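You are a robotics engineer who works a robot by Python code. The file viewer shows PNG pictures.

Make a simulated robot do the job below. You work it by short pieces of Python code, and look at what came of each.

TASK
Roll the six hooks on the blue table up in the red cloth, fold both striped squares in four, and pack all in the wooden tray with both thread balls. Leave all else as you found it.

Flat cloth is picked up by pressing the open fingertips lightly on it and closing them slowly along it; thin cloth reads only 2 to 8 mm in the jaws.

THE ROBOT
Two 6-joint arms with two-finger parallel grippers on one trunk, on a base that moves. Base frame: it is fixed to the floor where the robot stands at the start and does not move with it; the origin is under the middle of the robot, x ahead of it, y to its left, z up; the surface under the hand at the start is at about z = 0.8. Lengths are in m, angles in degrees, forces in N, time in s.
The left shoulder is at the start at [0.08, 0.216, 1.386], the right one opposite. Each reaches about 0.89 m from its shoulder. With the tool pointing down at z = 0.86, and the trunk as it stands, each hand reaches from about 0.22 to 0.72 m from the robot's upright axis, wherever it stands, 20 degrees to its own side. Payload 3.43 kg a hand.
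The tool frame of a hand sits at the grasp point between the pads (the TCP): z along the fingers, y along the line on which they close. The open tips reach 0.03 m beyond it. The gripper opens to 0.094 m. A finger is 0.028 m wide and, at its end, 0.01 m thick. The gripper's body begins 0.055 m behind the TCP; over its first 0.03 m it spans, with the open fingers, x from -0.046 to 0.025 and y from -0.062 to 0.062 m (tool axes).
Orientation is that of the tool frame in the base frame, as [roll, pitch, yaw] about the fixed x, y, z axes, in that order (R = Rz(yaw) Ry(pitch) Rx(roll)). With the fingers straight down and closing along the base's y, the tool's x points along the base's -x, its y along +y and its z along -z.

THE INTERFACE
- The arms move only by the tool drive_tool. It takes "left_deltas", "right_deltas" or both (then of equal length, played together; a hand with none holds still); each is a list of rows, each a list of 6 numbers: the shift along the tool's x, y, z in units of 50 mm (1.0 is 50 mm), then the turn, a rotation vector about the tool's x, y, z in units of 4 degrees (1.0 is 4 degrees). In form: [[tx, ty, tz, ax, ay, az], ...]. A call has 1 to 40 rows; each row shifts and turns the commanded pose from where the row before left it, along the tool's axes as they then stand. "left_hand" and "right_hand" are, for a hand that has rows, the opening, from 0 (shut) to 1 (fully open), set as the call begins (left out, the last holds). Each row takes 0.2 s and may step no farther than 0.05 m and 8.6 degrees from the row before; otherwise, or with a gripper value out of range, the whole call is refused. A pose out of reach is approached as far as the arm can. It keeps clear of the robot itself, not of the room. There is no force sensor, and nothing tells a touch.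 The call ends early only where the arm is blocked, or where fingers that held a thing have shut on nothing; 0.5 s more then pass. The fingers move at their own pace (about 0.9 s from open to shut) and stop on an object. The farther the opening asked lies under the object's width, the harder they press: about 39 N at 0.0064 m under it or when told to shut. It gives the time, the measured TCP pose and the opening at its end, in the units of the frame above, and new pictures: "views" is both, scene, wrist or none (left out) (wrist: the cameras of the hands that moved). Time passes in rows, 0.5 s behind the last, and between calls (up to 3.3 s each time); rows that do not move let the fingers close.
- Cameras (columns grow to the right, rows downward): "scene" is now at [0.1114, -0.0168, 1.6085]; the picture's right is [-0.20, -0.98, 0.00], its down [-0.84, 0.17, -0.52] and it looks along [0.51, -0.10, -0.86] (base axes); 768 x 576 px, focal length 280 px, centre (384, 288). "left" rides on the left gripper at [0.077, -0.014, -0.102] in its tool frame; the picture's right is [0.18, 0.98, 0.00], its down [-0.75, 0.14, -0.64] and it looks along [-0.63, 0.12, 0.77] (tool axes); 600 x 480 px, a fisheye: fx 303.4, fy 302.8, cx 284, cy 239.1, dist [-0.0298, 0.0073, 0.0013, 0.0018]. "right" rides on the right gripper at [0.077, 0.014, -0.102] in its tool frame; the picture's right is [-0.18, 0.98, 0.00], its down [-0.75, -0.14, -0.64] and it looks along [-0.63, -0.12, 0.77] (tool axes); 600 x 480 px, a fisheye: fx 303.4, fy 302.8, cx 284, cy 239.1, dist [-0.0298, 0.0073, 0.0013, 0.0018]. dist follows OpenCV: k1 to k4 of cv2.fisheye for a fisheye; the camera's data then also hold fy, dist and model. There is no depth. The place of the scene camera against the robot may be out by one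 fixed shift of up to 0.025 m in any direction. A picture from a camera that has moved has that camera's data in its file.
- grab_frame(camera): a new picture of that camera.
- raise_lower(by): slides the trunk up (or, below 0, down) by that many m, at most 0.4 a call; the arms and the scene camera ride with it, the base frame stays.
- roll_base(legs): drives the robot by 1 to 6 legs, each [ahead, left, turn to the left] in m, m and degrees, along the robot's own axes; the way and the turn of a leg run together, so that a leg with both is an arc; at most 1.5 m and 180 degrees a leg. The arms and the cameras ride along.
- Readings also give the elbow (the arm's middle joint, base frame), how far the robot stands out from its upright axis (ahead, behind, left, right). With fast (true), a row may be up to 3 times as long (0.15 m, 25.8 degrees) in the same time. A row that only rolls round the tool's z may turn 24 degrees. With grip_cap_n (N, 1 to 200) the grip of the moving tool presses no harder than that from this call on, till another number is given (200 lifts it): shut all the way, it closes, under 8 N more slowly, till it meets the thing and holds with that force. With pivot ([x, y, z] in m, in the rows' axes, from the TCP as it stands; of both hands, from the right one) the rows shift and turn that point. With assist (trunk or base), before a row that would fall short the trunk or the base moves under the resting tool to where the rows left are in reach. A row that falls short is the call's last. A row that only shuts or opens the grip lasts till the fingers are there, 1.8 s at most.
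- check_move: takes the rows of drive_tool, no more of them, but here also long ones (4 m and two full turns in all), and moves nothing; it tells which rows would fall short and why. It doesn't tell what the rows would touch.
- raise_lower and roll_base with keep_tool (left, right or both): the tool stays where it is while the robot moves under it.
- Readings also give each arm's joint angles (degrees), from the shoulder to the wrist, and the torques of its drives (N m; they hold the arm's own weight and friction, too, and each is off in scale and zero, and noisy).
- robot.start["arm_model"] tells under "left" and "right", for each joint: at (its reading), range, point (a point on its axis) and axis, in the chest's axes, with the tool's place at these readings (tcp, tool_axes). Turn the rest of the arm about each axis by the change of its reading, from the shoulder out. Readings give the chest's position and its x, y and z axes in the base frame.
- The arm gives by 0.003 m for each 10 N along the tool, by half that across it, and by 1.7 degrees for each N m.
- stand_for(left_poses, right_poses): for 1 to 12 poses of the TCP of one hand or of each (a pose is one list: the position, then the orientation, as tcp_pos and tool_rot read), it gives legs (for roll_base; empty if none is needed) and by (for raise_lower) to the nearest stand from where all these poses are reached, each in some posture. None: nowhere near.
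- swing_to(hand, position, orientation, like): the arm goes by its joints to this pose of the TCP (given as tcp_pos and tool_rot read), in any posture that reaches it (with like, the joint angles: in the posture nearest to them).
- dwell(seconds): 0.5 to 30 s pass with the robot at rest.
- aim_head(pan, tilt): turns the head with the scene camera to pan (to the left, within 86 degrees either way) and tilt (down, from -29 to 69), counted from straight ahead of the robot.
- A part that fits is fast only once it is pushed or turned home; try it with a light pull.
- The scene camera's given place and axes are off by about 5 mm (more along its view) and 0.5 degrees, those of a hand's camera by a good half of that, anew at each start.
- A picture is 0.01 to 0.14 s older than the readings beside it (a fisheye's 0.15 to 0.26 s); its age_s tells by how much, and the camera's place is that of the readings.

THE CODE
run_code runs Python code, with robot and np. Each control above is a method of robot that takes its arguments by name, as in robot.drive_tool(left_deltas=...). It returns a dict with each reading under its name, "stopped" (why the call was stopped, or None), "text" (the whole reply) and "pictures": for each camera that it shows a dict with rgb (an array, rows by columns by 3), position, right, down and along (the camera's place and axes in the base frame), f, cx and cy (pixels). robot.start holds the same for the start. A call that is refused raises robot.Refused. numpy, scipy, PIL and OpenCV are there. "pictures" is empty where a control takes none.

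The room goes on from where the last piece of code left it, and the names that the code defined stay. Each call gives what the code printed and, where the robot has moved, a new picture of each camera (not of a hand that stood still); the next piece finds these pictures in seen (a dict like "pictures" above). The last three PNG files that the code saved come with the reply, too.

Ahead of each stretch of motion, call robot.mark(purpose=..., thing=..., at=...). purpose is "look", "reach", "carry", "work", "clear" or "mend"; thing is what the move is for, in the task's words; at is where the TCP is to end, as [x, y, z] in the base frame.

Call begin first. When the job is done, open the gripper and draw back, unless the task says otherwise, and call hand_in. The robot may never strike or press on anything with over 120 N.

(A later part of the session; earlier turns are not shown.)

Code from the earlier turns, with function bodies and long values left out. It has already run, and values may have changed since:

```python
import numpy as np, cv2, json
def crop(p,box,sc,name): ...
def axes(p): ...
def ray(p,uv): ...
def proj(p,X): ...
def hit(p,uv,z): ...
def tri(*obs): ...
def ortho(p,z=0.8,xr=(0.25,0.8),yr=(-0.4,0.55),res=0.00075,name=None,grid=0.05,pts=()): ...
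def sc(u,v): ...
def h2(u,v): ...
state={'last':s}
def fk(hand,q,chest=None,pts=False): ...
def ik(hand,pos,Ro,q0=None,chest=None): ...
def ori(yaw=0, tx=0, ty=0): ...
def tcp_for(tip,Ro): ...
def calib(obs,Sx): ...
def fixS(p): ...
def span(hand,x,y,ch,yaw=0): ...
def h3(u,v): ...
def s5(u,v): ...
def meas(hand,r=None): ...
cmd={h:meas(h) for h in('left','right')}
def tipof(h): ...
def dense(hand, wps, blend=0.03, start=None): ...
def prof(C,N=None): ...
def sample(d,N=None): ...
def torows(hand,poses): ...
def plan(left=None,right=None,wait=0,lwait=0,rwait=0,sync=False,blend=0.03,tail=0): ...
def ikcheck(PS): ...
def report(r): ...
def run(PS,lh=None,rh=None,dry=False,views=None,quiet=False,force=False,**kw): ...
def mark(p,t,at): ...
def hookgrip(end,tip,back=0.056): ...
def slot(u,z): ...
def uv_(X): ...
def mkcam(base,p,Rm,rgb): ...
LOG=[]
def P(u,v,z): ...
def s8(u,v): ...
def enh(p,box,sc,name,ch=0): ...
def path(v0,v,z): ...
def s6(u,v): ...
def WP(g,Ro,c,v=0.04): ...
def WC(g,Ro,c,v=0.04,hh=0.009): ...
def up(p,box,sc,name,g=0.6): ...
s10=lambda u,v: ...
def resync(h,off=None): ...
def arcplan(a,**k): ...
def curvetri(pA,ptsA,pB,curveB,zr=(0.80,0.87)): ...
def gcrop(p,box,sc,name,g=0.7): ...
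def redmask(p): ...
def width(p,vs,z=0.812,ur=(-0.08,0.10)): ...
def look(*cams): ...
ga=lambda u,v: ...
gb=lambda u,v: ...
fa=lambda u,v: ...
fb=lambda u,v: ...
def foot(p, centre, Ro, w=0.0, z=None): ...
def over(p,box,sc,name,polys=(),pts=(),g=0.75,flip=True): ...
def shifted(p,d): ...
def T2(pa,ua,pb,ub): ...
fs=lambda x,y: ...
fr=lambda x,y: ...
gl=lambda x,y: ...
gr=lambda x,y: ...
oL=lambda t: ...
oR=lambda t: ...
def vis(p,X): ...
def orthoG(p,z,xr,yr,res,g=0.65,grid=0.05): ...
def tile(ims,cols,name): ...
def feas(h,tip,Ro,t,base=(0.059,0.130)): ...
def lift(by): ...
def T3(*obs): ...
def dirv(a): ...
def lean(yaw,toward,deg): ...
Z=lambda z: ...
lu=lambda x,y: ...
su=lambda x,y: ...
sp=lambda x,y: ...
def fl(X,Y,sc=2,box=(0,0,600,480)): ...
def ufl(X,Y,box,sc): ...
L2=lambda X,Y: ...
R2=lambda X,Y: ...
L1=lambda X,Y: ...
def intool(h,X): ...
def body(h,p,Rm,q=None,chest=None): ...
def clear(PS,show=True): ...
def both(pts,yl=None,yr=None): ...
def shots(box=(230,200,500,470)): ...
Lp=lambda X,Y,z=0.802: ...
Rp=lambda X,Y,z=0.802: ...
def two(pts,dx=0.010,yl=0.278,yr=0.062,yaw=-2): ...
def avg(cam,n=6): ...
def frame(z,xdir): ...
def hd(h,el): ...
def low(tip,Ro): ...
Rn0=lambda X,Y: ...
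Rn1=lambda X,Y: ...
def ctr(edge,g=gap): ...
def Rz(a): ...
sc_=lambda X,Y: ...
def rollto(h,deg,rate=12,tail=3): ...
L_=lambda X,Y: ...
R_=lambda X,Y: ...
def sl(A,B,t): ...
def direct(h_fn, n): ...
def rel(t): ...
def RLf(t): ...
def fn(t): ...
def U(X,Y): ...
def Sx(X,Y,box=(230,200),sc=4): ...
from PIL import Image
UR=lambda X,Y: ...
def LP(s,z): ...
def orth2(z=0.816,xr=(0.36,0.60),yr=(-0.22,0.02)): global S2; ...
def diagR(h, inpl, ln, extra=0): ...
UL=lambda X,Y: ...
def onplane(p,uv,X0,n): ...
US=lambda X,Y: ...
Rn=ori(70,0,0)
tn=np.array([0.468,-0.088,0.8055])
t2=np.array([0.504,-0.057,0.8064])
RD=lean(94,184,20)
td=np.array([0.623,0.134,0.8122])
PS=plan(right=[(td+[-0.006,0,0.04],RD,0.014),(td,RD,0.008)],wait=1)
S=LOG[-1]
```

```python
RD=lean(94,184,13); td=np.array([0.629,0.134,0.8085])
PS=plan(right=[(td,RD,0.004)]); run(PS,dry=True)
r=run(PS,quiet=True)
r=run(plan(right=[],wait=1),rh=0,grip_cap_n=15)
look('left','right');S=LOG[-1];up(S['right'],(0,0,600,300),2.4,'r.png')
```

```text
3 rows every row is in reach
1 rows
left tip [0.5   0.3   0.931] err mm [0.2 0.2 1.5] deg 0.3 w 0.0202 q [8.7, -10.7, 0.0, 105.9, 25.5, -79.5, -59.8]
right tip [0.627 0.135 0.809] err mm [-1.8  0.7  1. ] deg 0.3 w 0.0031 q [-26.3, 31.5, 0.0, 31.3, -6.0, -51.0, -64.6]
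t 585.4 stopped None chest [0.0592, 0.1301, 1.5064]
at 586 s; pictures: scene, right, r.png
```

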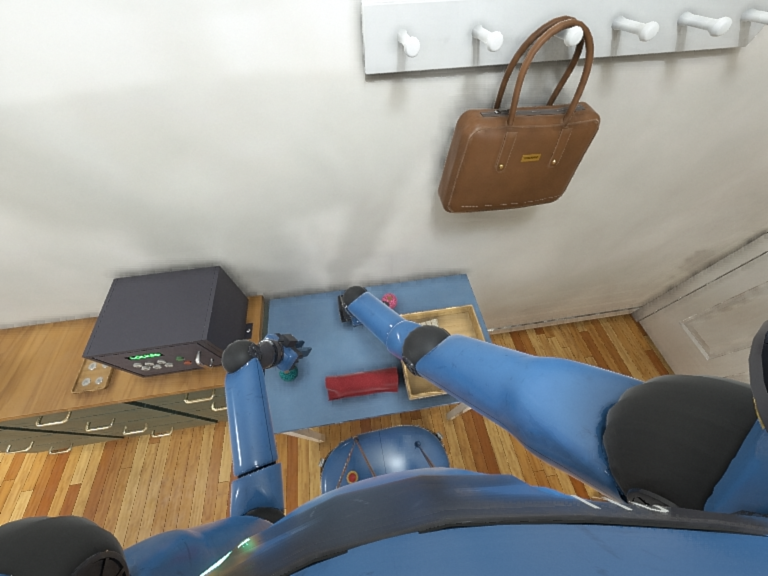

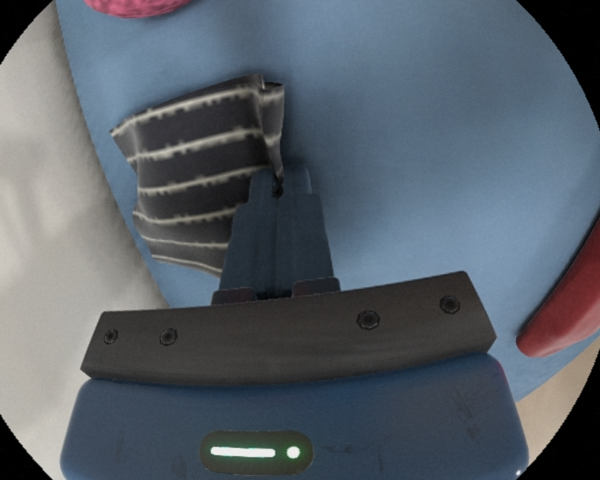

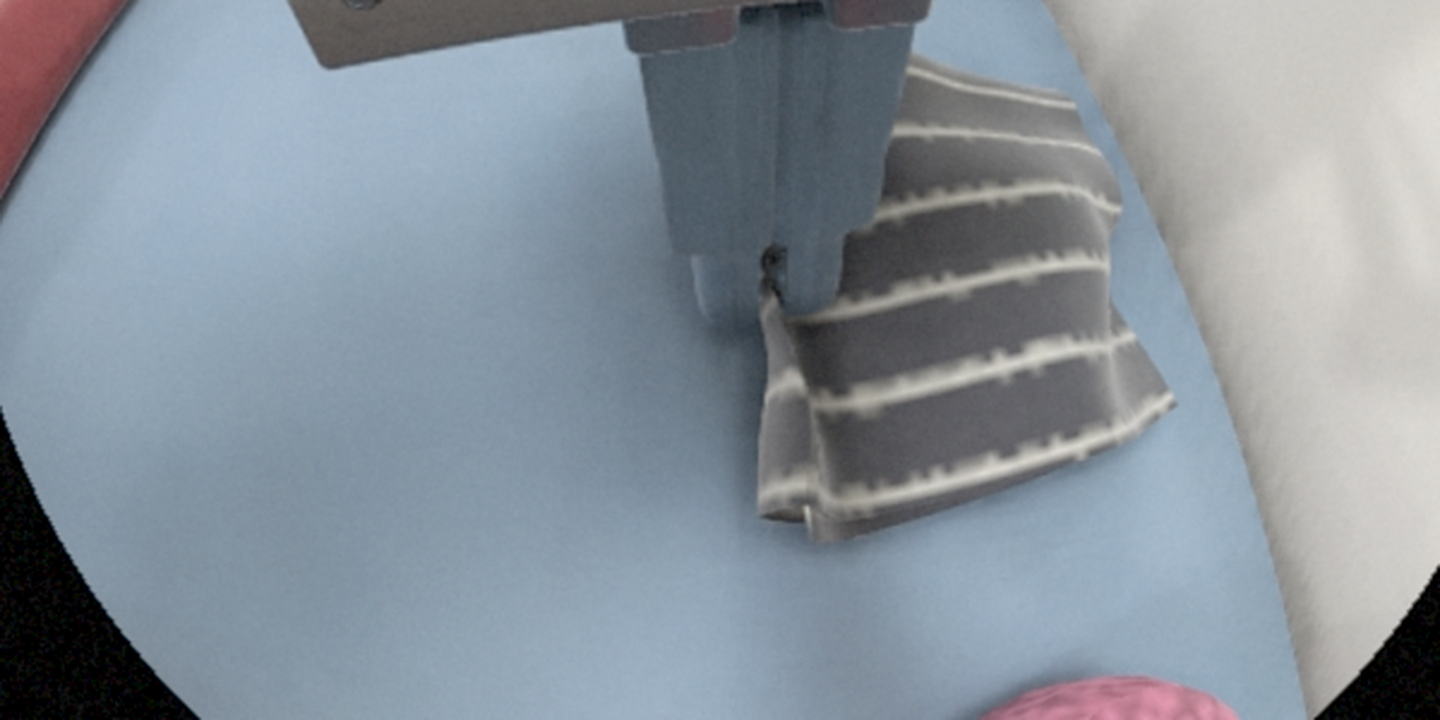

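```python
im=up(S['right'],(235,55,315,205),8,'r.png')
a=np.array(Image.open('r.png')).astype(float); Image.fromarray(np.clip((a/255)**0.7*300,0,255).astype(np.uint8)).save('r.png')
up(S['left'],(200,140,360,240),7,'l.png')
```

```text
at 586 s; pictures: r.png, l.png
```

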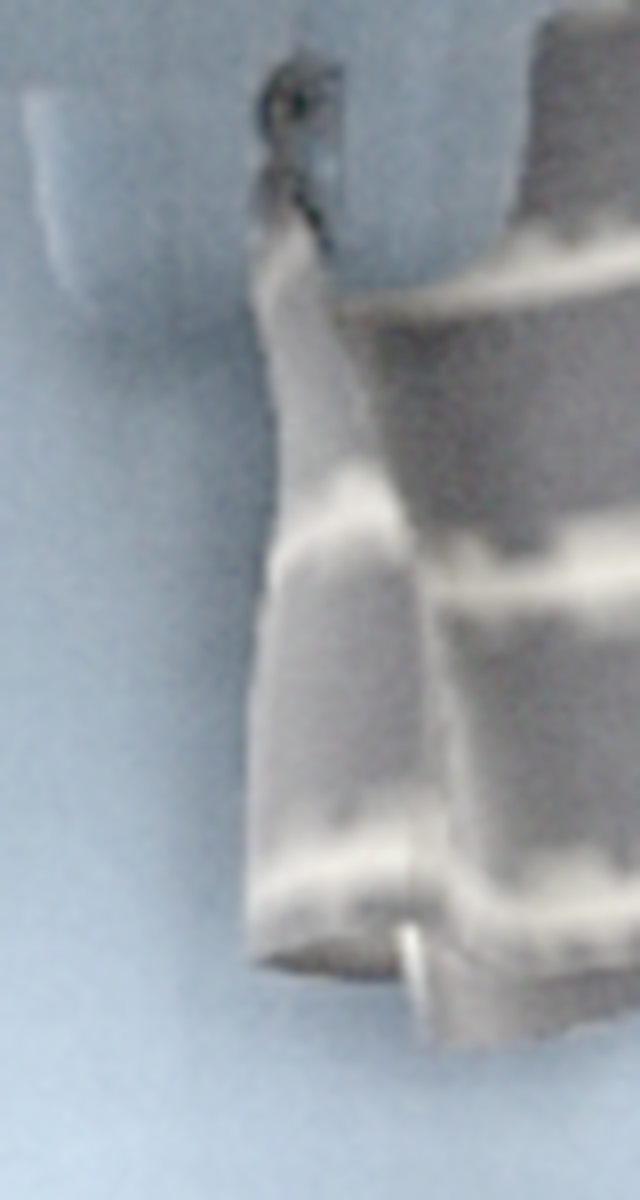

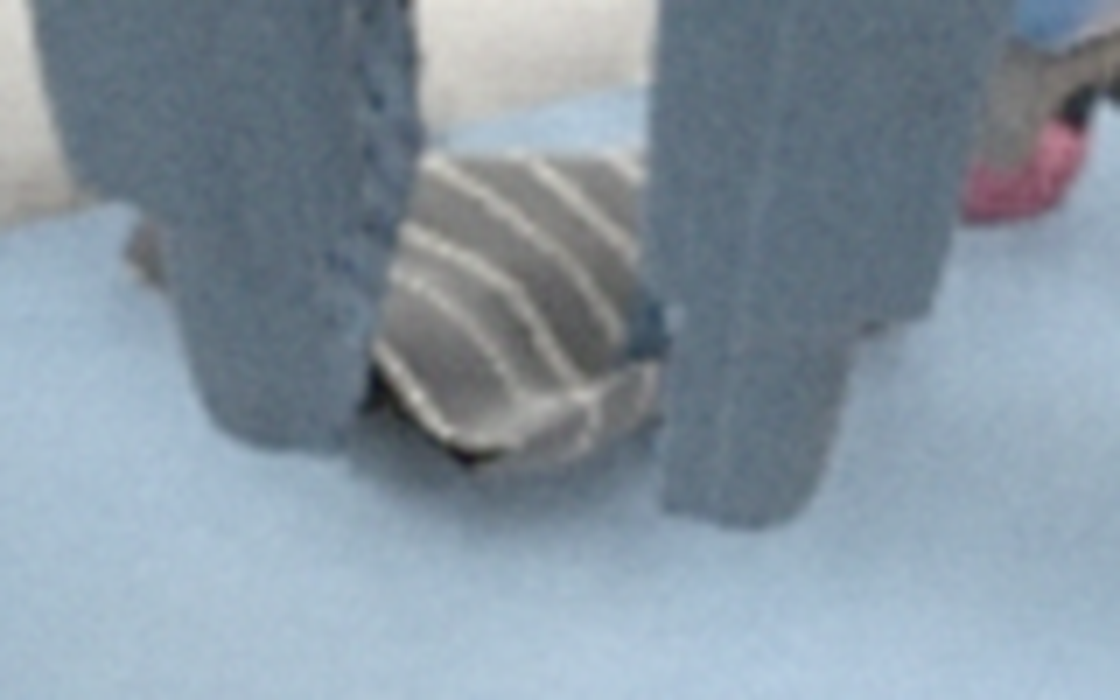

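```python
mark('mend','dark striped square, only outer layer caught',[0.638,0.134,0.802])
r=run(plan(right=[(td+[0.004,0,0.026],RD,0.008)],wait=2),rh=0.048,quiet=True)
r=robot.raise_lower(by=-0.10,keep_tool='both'); state['last']=r; report(r)
look('right');S=LOG[-1];up(S['right'],(0,0,600,300),2.4,'r.png')
```

```text
left tip [0.501 0.301 0.932] err mm [0.8 0.7 1.7] deg 0.3 w 0.0202 q [8.8, -8.5, 0.0, 121.9, 25.2, -96.0, -52.1]
right tip [0.631 0.135 0.835] err mm [-2.3  0.7  0.7] deg 0.4 w 0.0482 q [-26.2, 22.1, 0.0, 70.8, -4.8, -80.9, -67.8]
t 589.8 stopped None chest [0.0595, 0.1301, 1.4074]
at 590 s; pictures: scene, right, r.png
```

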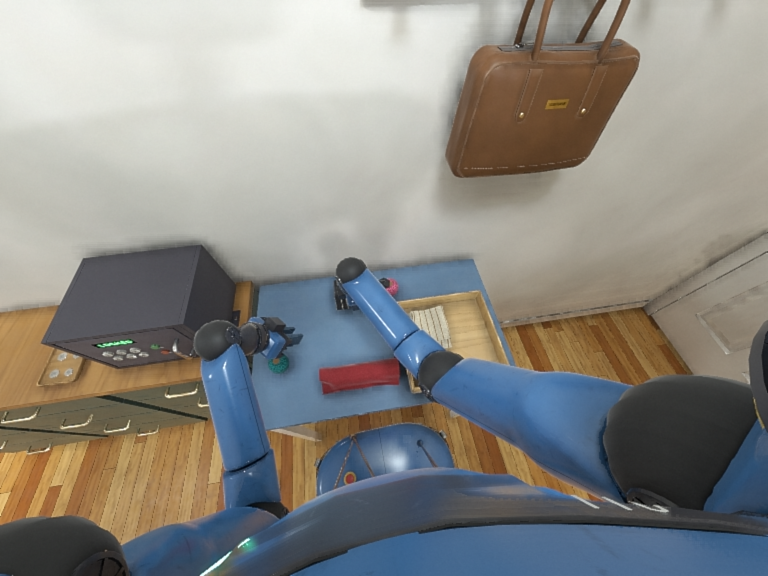

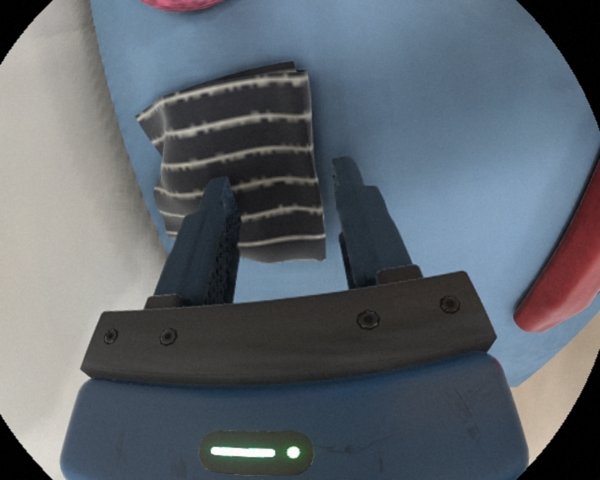

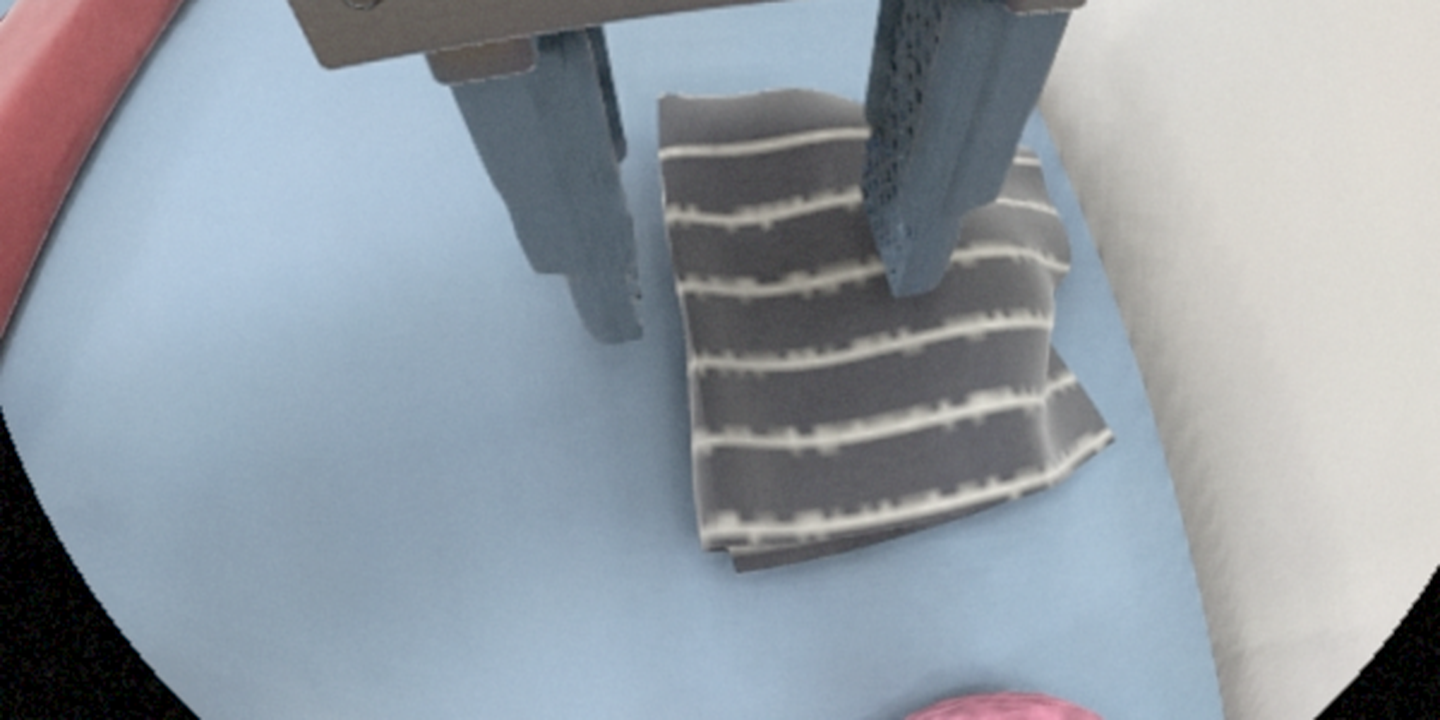

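```python
print([Rp(*q,0.815) for q in [(668,215),(680,290),(690,365)]],Rp(735,565,0.805))
nose=Rp(683,305,0.815)[0]
RD=ori(93,0,0); td=np.array([nose+0.022,0.136,0.8008]); print(td)
PS=plan(right=[(td+[0,0,0.022],RD,0.008),(td+[0,0,0.007],RD,0.006),(td,RD,0.004)]); run(PS,dry=True)
r=run(PS)
r=run(plan(right=[],wait=1),rh=0,grip_cap_n=15)
look('left','right');S=LOG[-1];up(S['right'],(0,0,600,300),2.4,'r.png')
```

```text
[array([0.615, 0.161, 0.815]), array([0.617, 0.139, 0.815]), array([0.618, 0.12 , 0.815])] [0.626 0.076 0.805]
[0.639 0.136 0.801]
7 rows every row is in reach
7 rows
left tip [0.5   0.3   0.932] err mm [-0.5  0.   2. ] deg 0.3 w 0.0202 q [8.7, -8.6, 0.0, 121.9, 25.1, -95.9, -52.0]
right tip [0.637 0.137 0.804] err mm [-2.4  0.8  3.5] deg 0.7 w 0.0482 q [-24.0, 35.1, 0.0, 44.5, 0.1, -79.1, -69.3]
t 591.4 stopped None chest [0.0576, 0.1298, 1.4075]
1 rows
left tip [0.5   0.3   0.932] err mm [0.1 0.1 1.6] deg 0.3 w 0.0202 q [8.7, -8.6, 0.0, 121.9, 25.2, -95.9, -52.0]
right tip [0.638 0.136 0.804] err mm [-1.3  0.4  3.6] deg 0.5 w 0.0112 q [-24.1, 35.3, 0.0, 44.2, -0.3, -79.2, -69.2]
t 594.3 stopped None chest [0.0586, 0.13, 1.4074]
at 594 s; pictures: scene, right, r.png
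```

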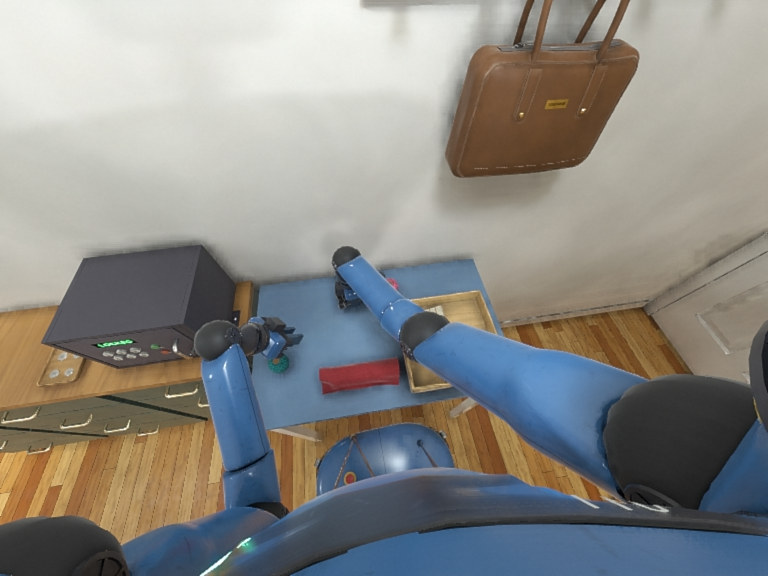

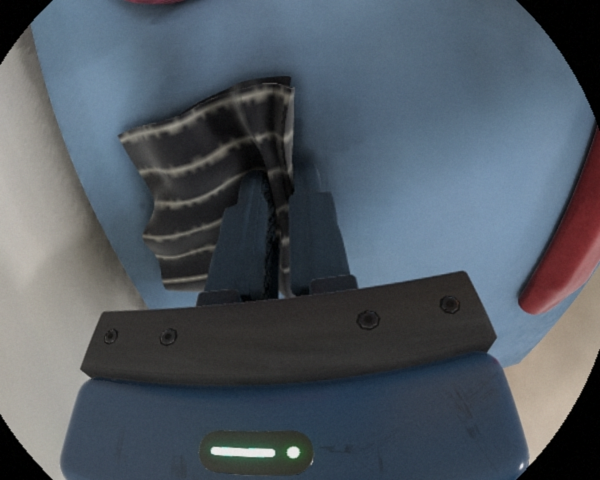

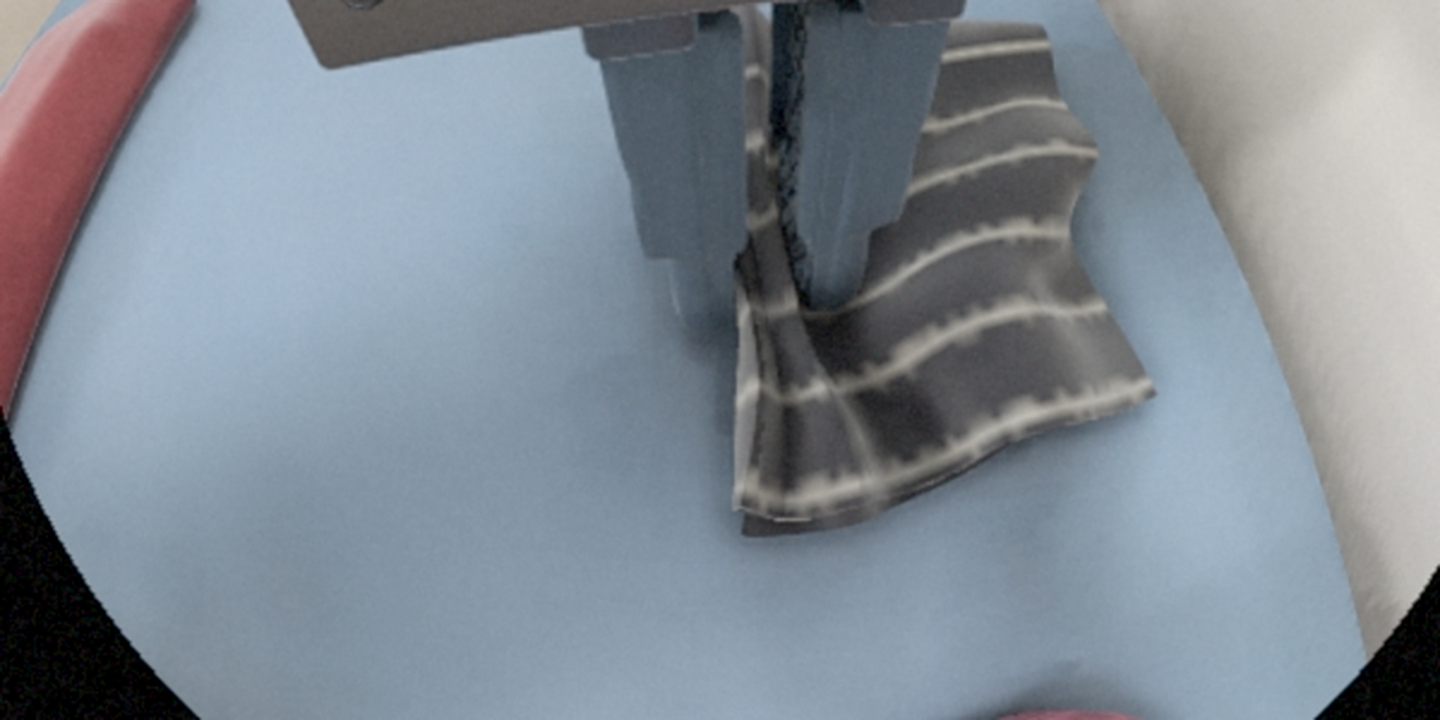

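```python
mark('carry','dark striped square',[0.455,-0.195,0.825])
PS=plan(right=[([0.642,0.135,0.85],ori(93,-3,0),0.014),([0.635,0.115,0.965],ori(92,-12,0),0.02)]); print(clear(PS,False)); run(PS,dry=True)
r=run(PS)
```

```text
(2, np.float64(0.135), 'finger', 'body', np.float64(0.237))
11 rows every row is in reach
11 rows
left tip [0.501 0.3   0.931] err mm [0.7 0.3 1.4] deg 0.3 w 0.0202 q [8.7, -8.6, 0.0, 121.9, 25.2, -95.9, -52.0]
right tip [0.632 0.115 0.965] err mm [-2.6 -0.3  0.2] deg 0.5 w 0.0078 q [-24.1, 24.6, 0.0, 90.7, -4.6, -104.3, -69.9]
t 597.0 stopped None chest [0.0594, 0.1301, 1.4074]
at 597 s; pictures: scene, right
```

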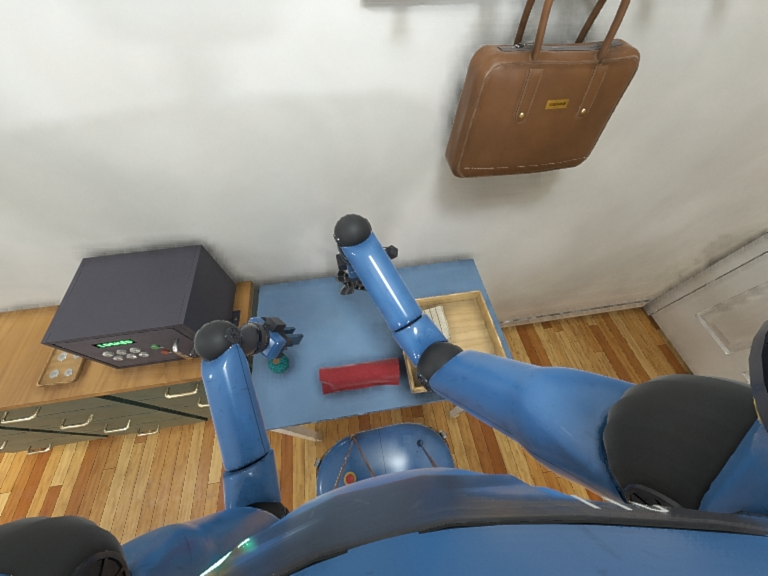

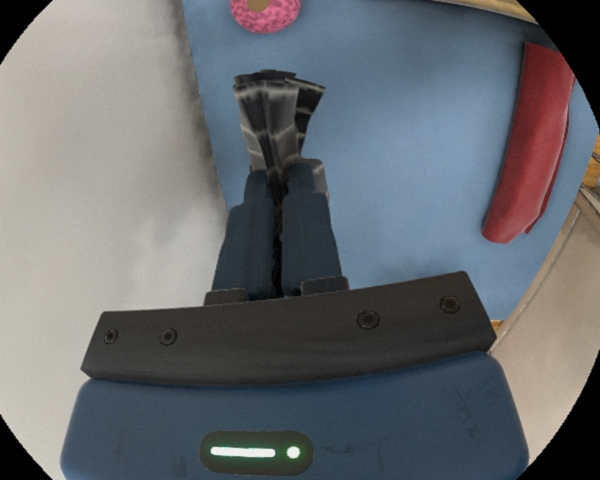

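```python
look('left','right','scene');S=LOG[-1];up(S['right'],(150,30,400,280),4,'r.png');up(S['left'],(150,130,400,300),5,'l.png');crop(S['scene'],(320,270,400,340),12,'s.png')
```

```text
at 598 s; pictures: r.png, l.png, s.png
```

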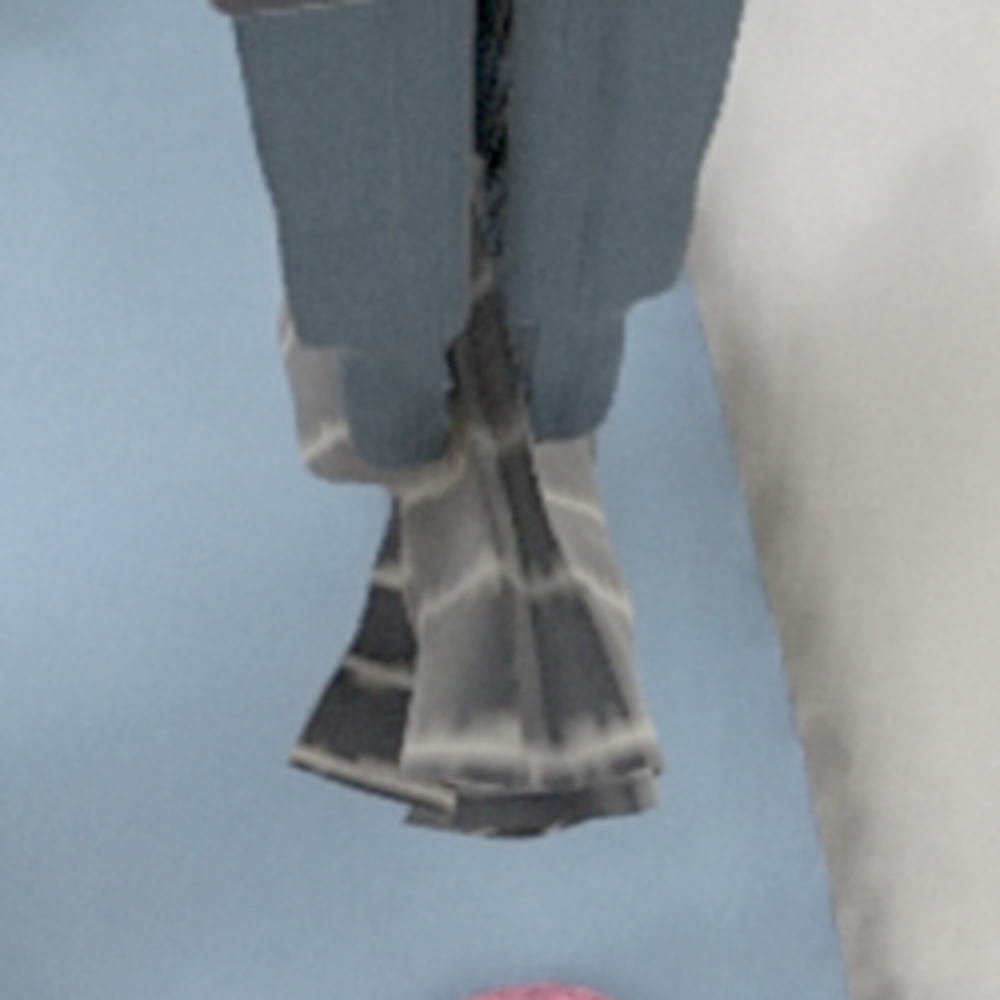

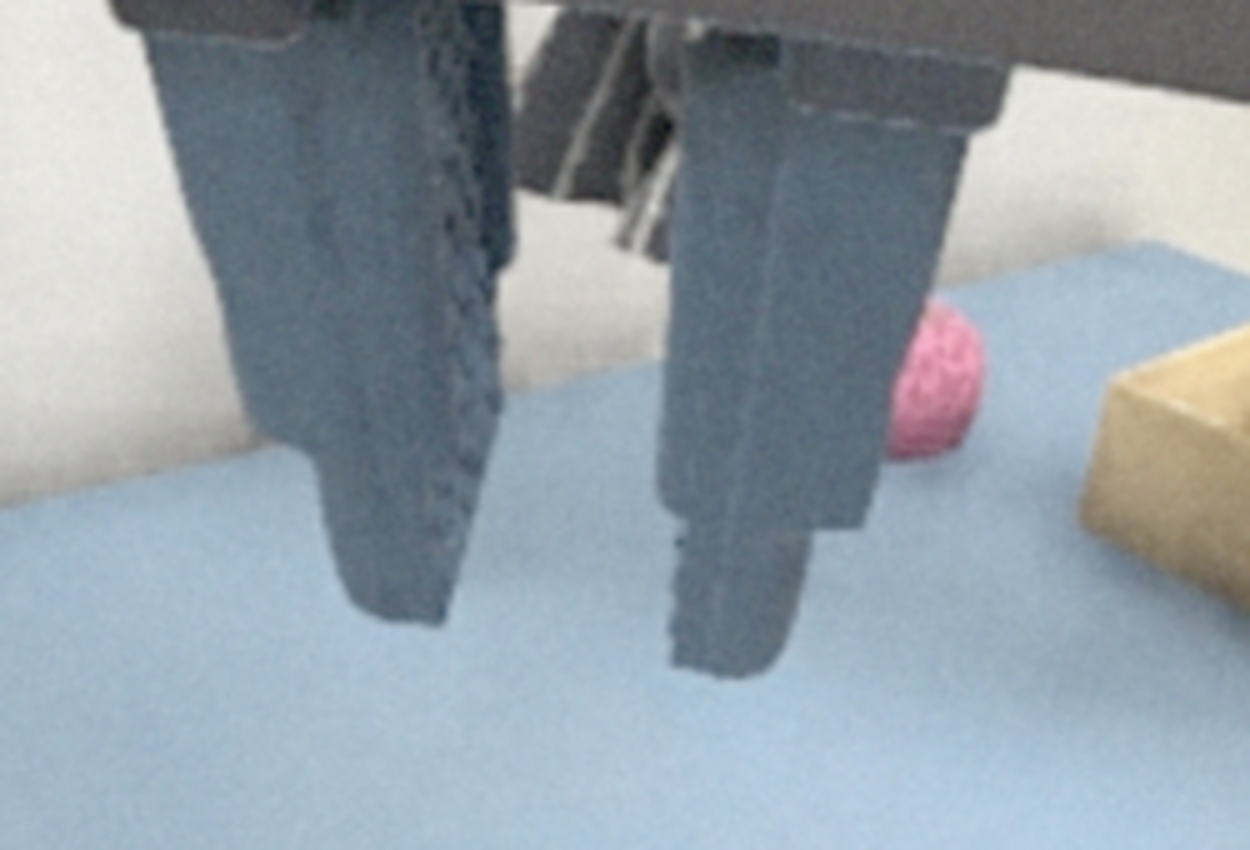

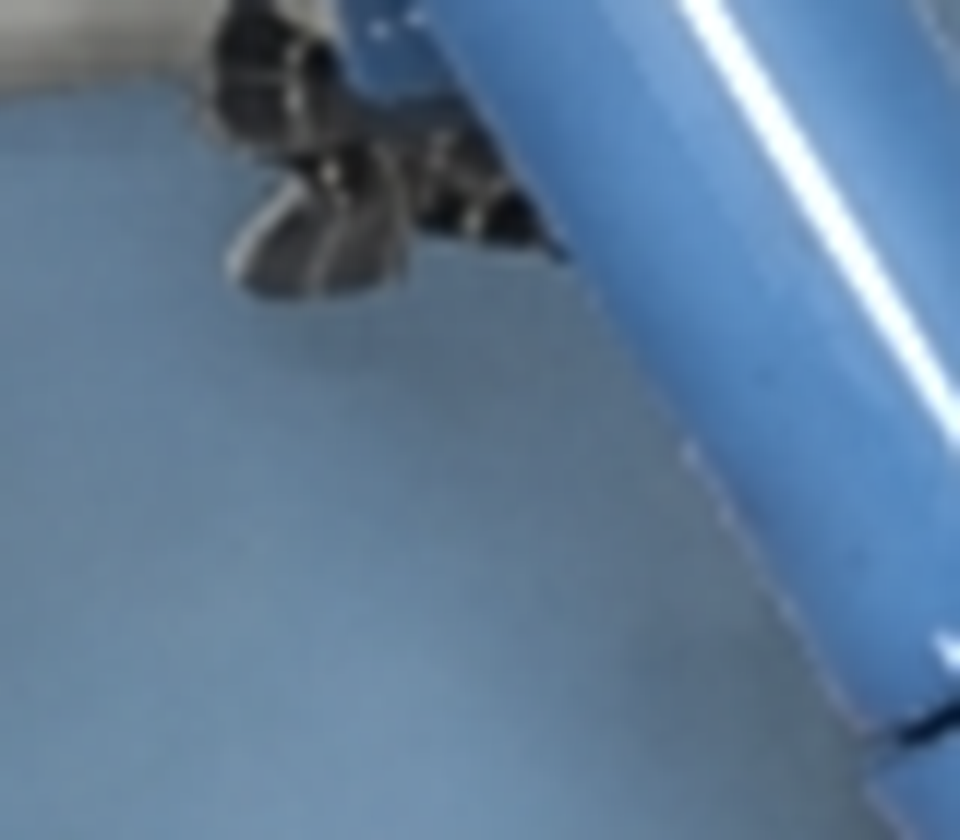

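```python
wp=[([0.63,0.02,0.982],ori(90,-20,0),0.028),([0.628,-0.17,0.975],ori(86,-26,0),0.028),([0.63,-0.192,0.925],ori(86,-26,0),0.018),
    ([0.585,-0.192,0.897],ori(86,-30,0),0.016),([0.52,-0.190,0.868],ori(86,-33,0),0.016),([0.485,-0.189,0.846],ori(86,-35,0),0.014),([0.468,-0.188,0.832],ori(86,-35,0),0.010)]
PS=plan(right=wp); run(PS,dry=True); print(low(np.array([0.46,-0.188,0.82]),ori(86,-35,0)))
r=run(PS)
orth2(0.815,(0.38,0.60),(-0.28,-0.06))
```

```text
27 rows right hand would fall short: row 26, 27 (row 26: the arm would meet the robot's body; short by 0.01 m and 0.0 degrees; the last pose is in reach with the trunk moved by 0.1 m; with assist the robot looks for a place from which the rows are in reach)
[array([ 0.359, -0.209,  0.853]), array([ 0.363, -0.136,  0.856]), array([ 0.322, -0.209,  0.906])]
27 rows
left tip [0.5   0.3   0.931] err mm [0.4 0.3 1.5] deg 0.3 w 0.0202 q [8.7, -8.6, 0.0, 121.9, 25.2, -95.9, -52.0]
right tip [ 0.48  -0.188  0.842] err mm [11.6 -0.3 10. ] deg 0.4 w 0.0076 q [26.7, -20.0, 0.0, 113.1, 17.2, -62.1, -116.9]
t 602.9 stopped None chest [0.059, 0.1302, 1.4074]
at 603 s; pictures: scene, right, o.png, r.png
```

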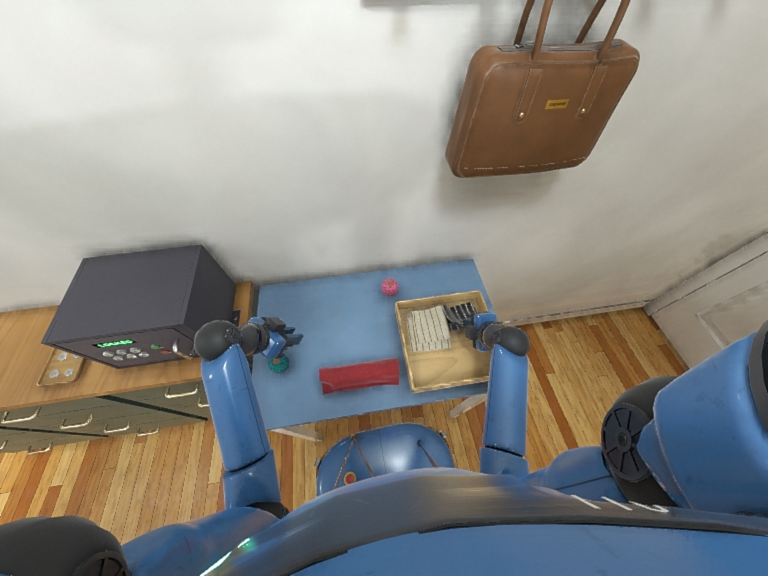

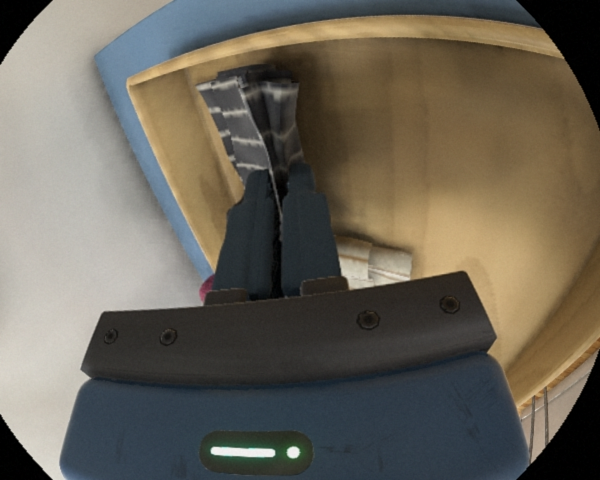

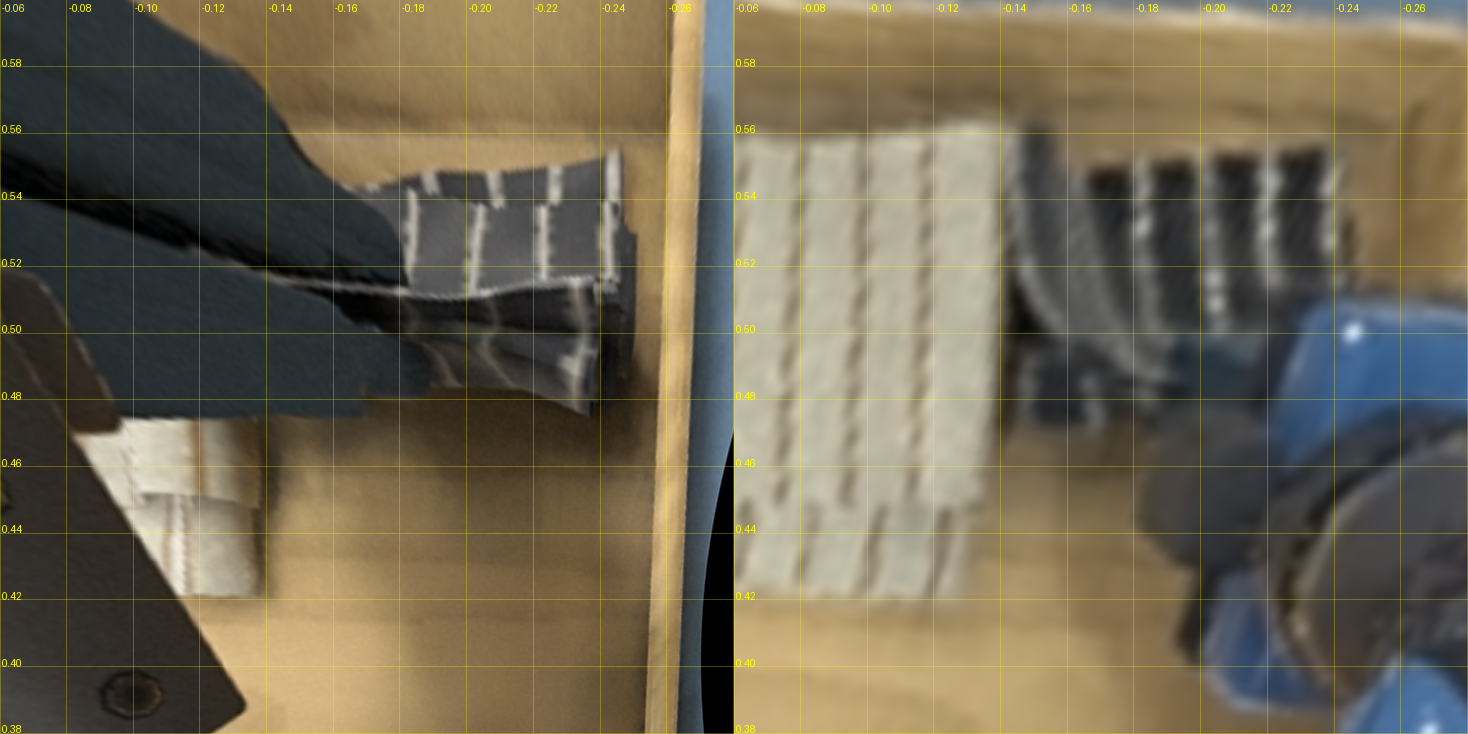

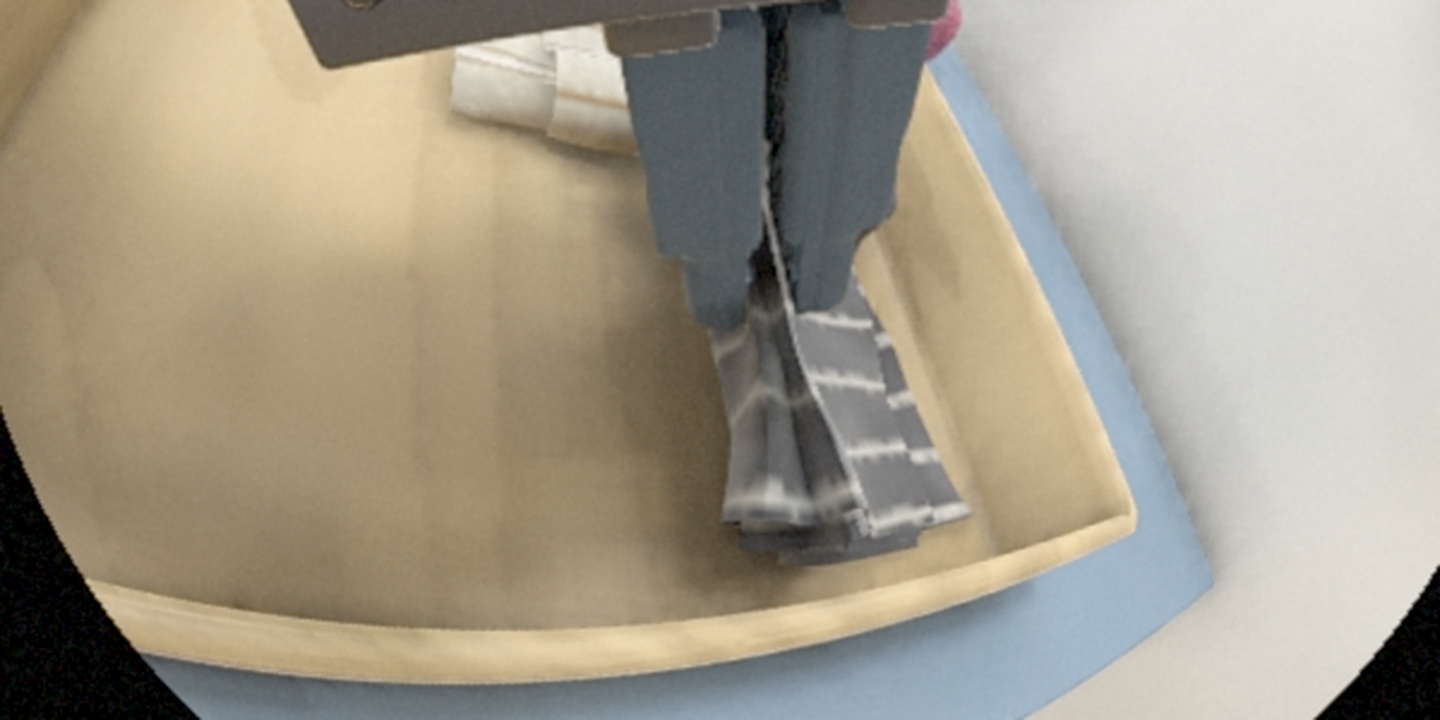

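```python
import inspect
print(cmd['right'][0], meas('right')[0], tipof('right'))
resync('right')
print(tipof('right'), tipof('left'))
S=shots()
orth2(0.815,(0.30,0.60),(-0.28,0.02))
Image.fromarray(S['scene']['rgb']).save('full.png')
crop(S['scene'],(300,220,520,420),5,'s.png')
```

```text
[ 0.451 -0.188  0.857] [ 0.462 -0.188  0.867] [ 0.468 -0.188  0.832]
[ 0.48  -0.189  0.843] [0.5  0.3  0.93]
at 603 s; pictures: r.png, full.png, s.png
```

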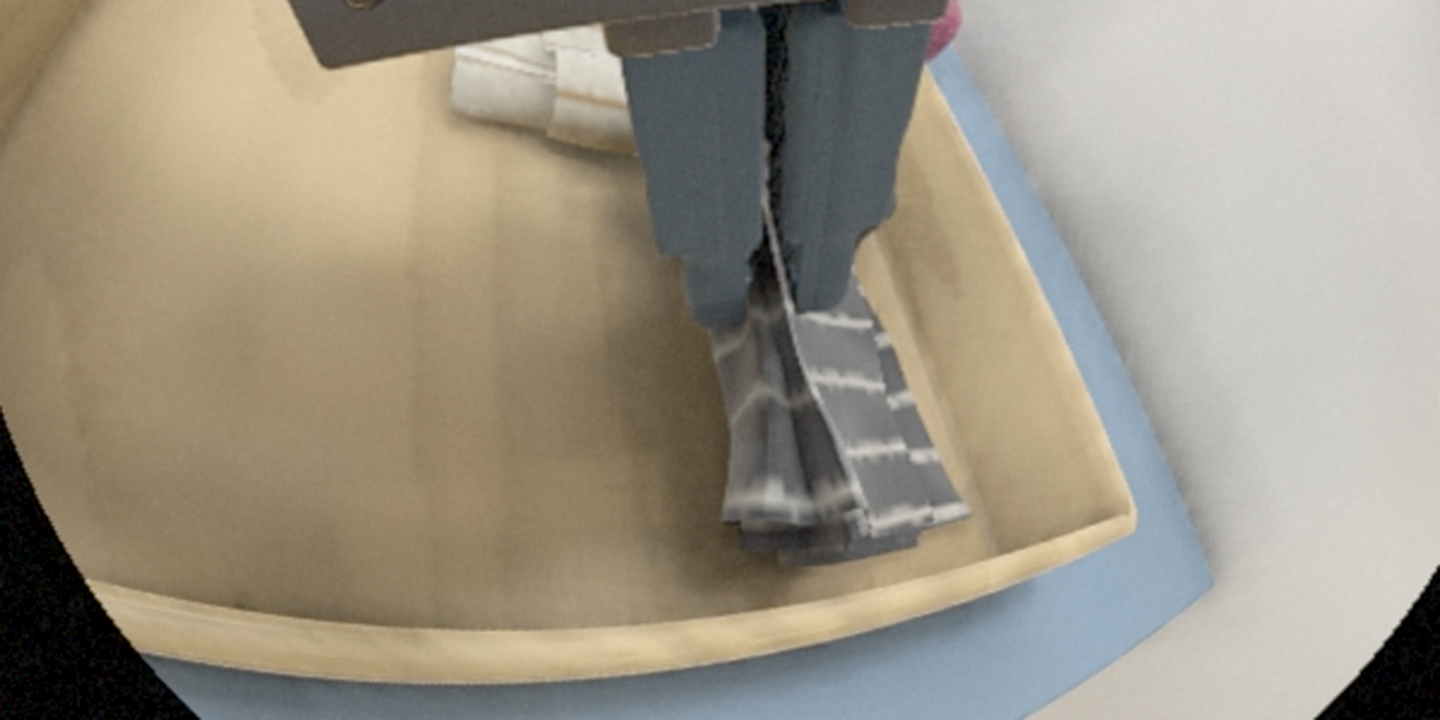

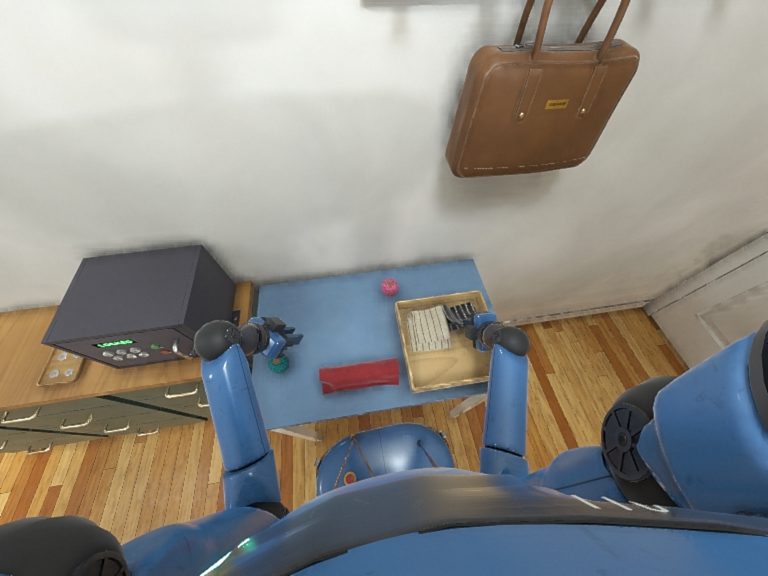

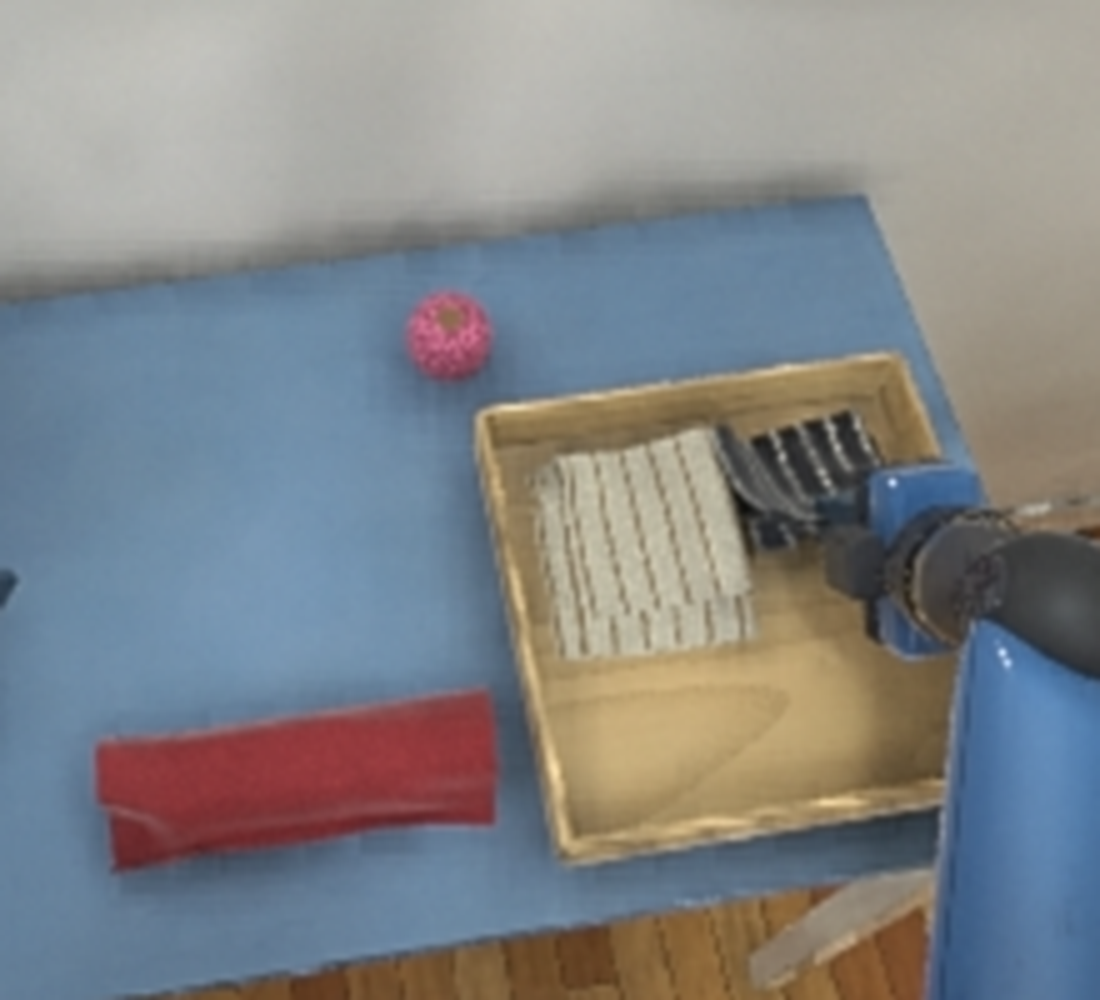

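View /tmp/o.png

```text
The path /tmp/o.png does not exist. Please provide a valid path.
```

```python
import os;print(os.getcwd())
for tx in (-35,-25,-15):
  for x,z in((0.455,0.825),(0.44,0.82),(0.42,0.82)):
    PS=plan(right=[(np.array([x,-0.188,z]),ori(86,tx,0),0.01)])
    a={'right_deltas':torows('right',PS['right'])}
    print(tx,x,z,robot.check_move(**a)['text'][:300].replace('\n',' '))
orth2(0.81,(0.38,0.60),(-0.28,-0.06))
crop(S['scene'],(425,290,495,350),14,'s.png')
```

```text
/workdir/runs/start0
-35 0.455 0.825 right hand would fall short: row 1, 2, 3, 4, 5 (row 1: the arm would meet the robot's body; short by 0.004 m and 0.0 degrees; the last pose is in reach with the trunk moved by -0.2 m; with assist the robot looks for a place from which the rows are in reach)
-35 0.44 0.82 right hand would fall short: row 1, 2, 3, 4, 5, 6 (row 1: the arm would meet the robot's body; short by 0.005 m and 0.0 degrees; no clear posture reaches the last pose from here; it does with the base -0.071 m ahead and 0.071 to the left; it does with the tool turned by [-12.0, 1.0, -9.0] degrees ab
-35 0.42 0.82 right hand would fall short: row 1, 2, 3, 4, 5, 6, 7, 8 (row 1: the arm would meet the robot's body; short by 0.005 m and 0.0 degrees; no clear posture reaches the last pose from here; it does with the base -0.071 m ahead and 0.071 to the left; it does with the tool turned by [-8.0, 11.0, -6.0] degr
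-25 0.455 0.825 every row is in reach
-25 0.44 0.82 right hand would fall short: row 1, 2, 3, 4, 5 (row 1: the arm would meet the robot's body; short by 0.003 m and 1.0 degrees; the last pose is in reach with the trunk moved by 0.05 m; with assist the robot looks for a place from which the rows are in reach)
-25 0.42 0.82 right hand would fall short: row 1, 2, 3, 4, 5, 6, 7, 8 (row 1: the arm would meet the robot's body; short by 0.004 m and 1.0 degrees; the last pose is in reach with the trunk moved by -0.2 m; with assist the robot looks for a place from which the rows are in reach)
-15 0.455 0.825 every row is in reach
-15 0.44 0.82 every row is in reach
-15 0.42 0.82 every row is in reach
at 603 s; pictures: scene, o.png, r.png, s.png
```

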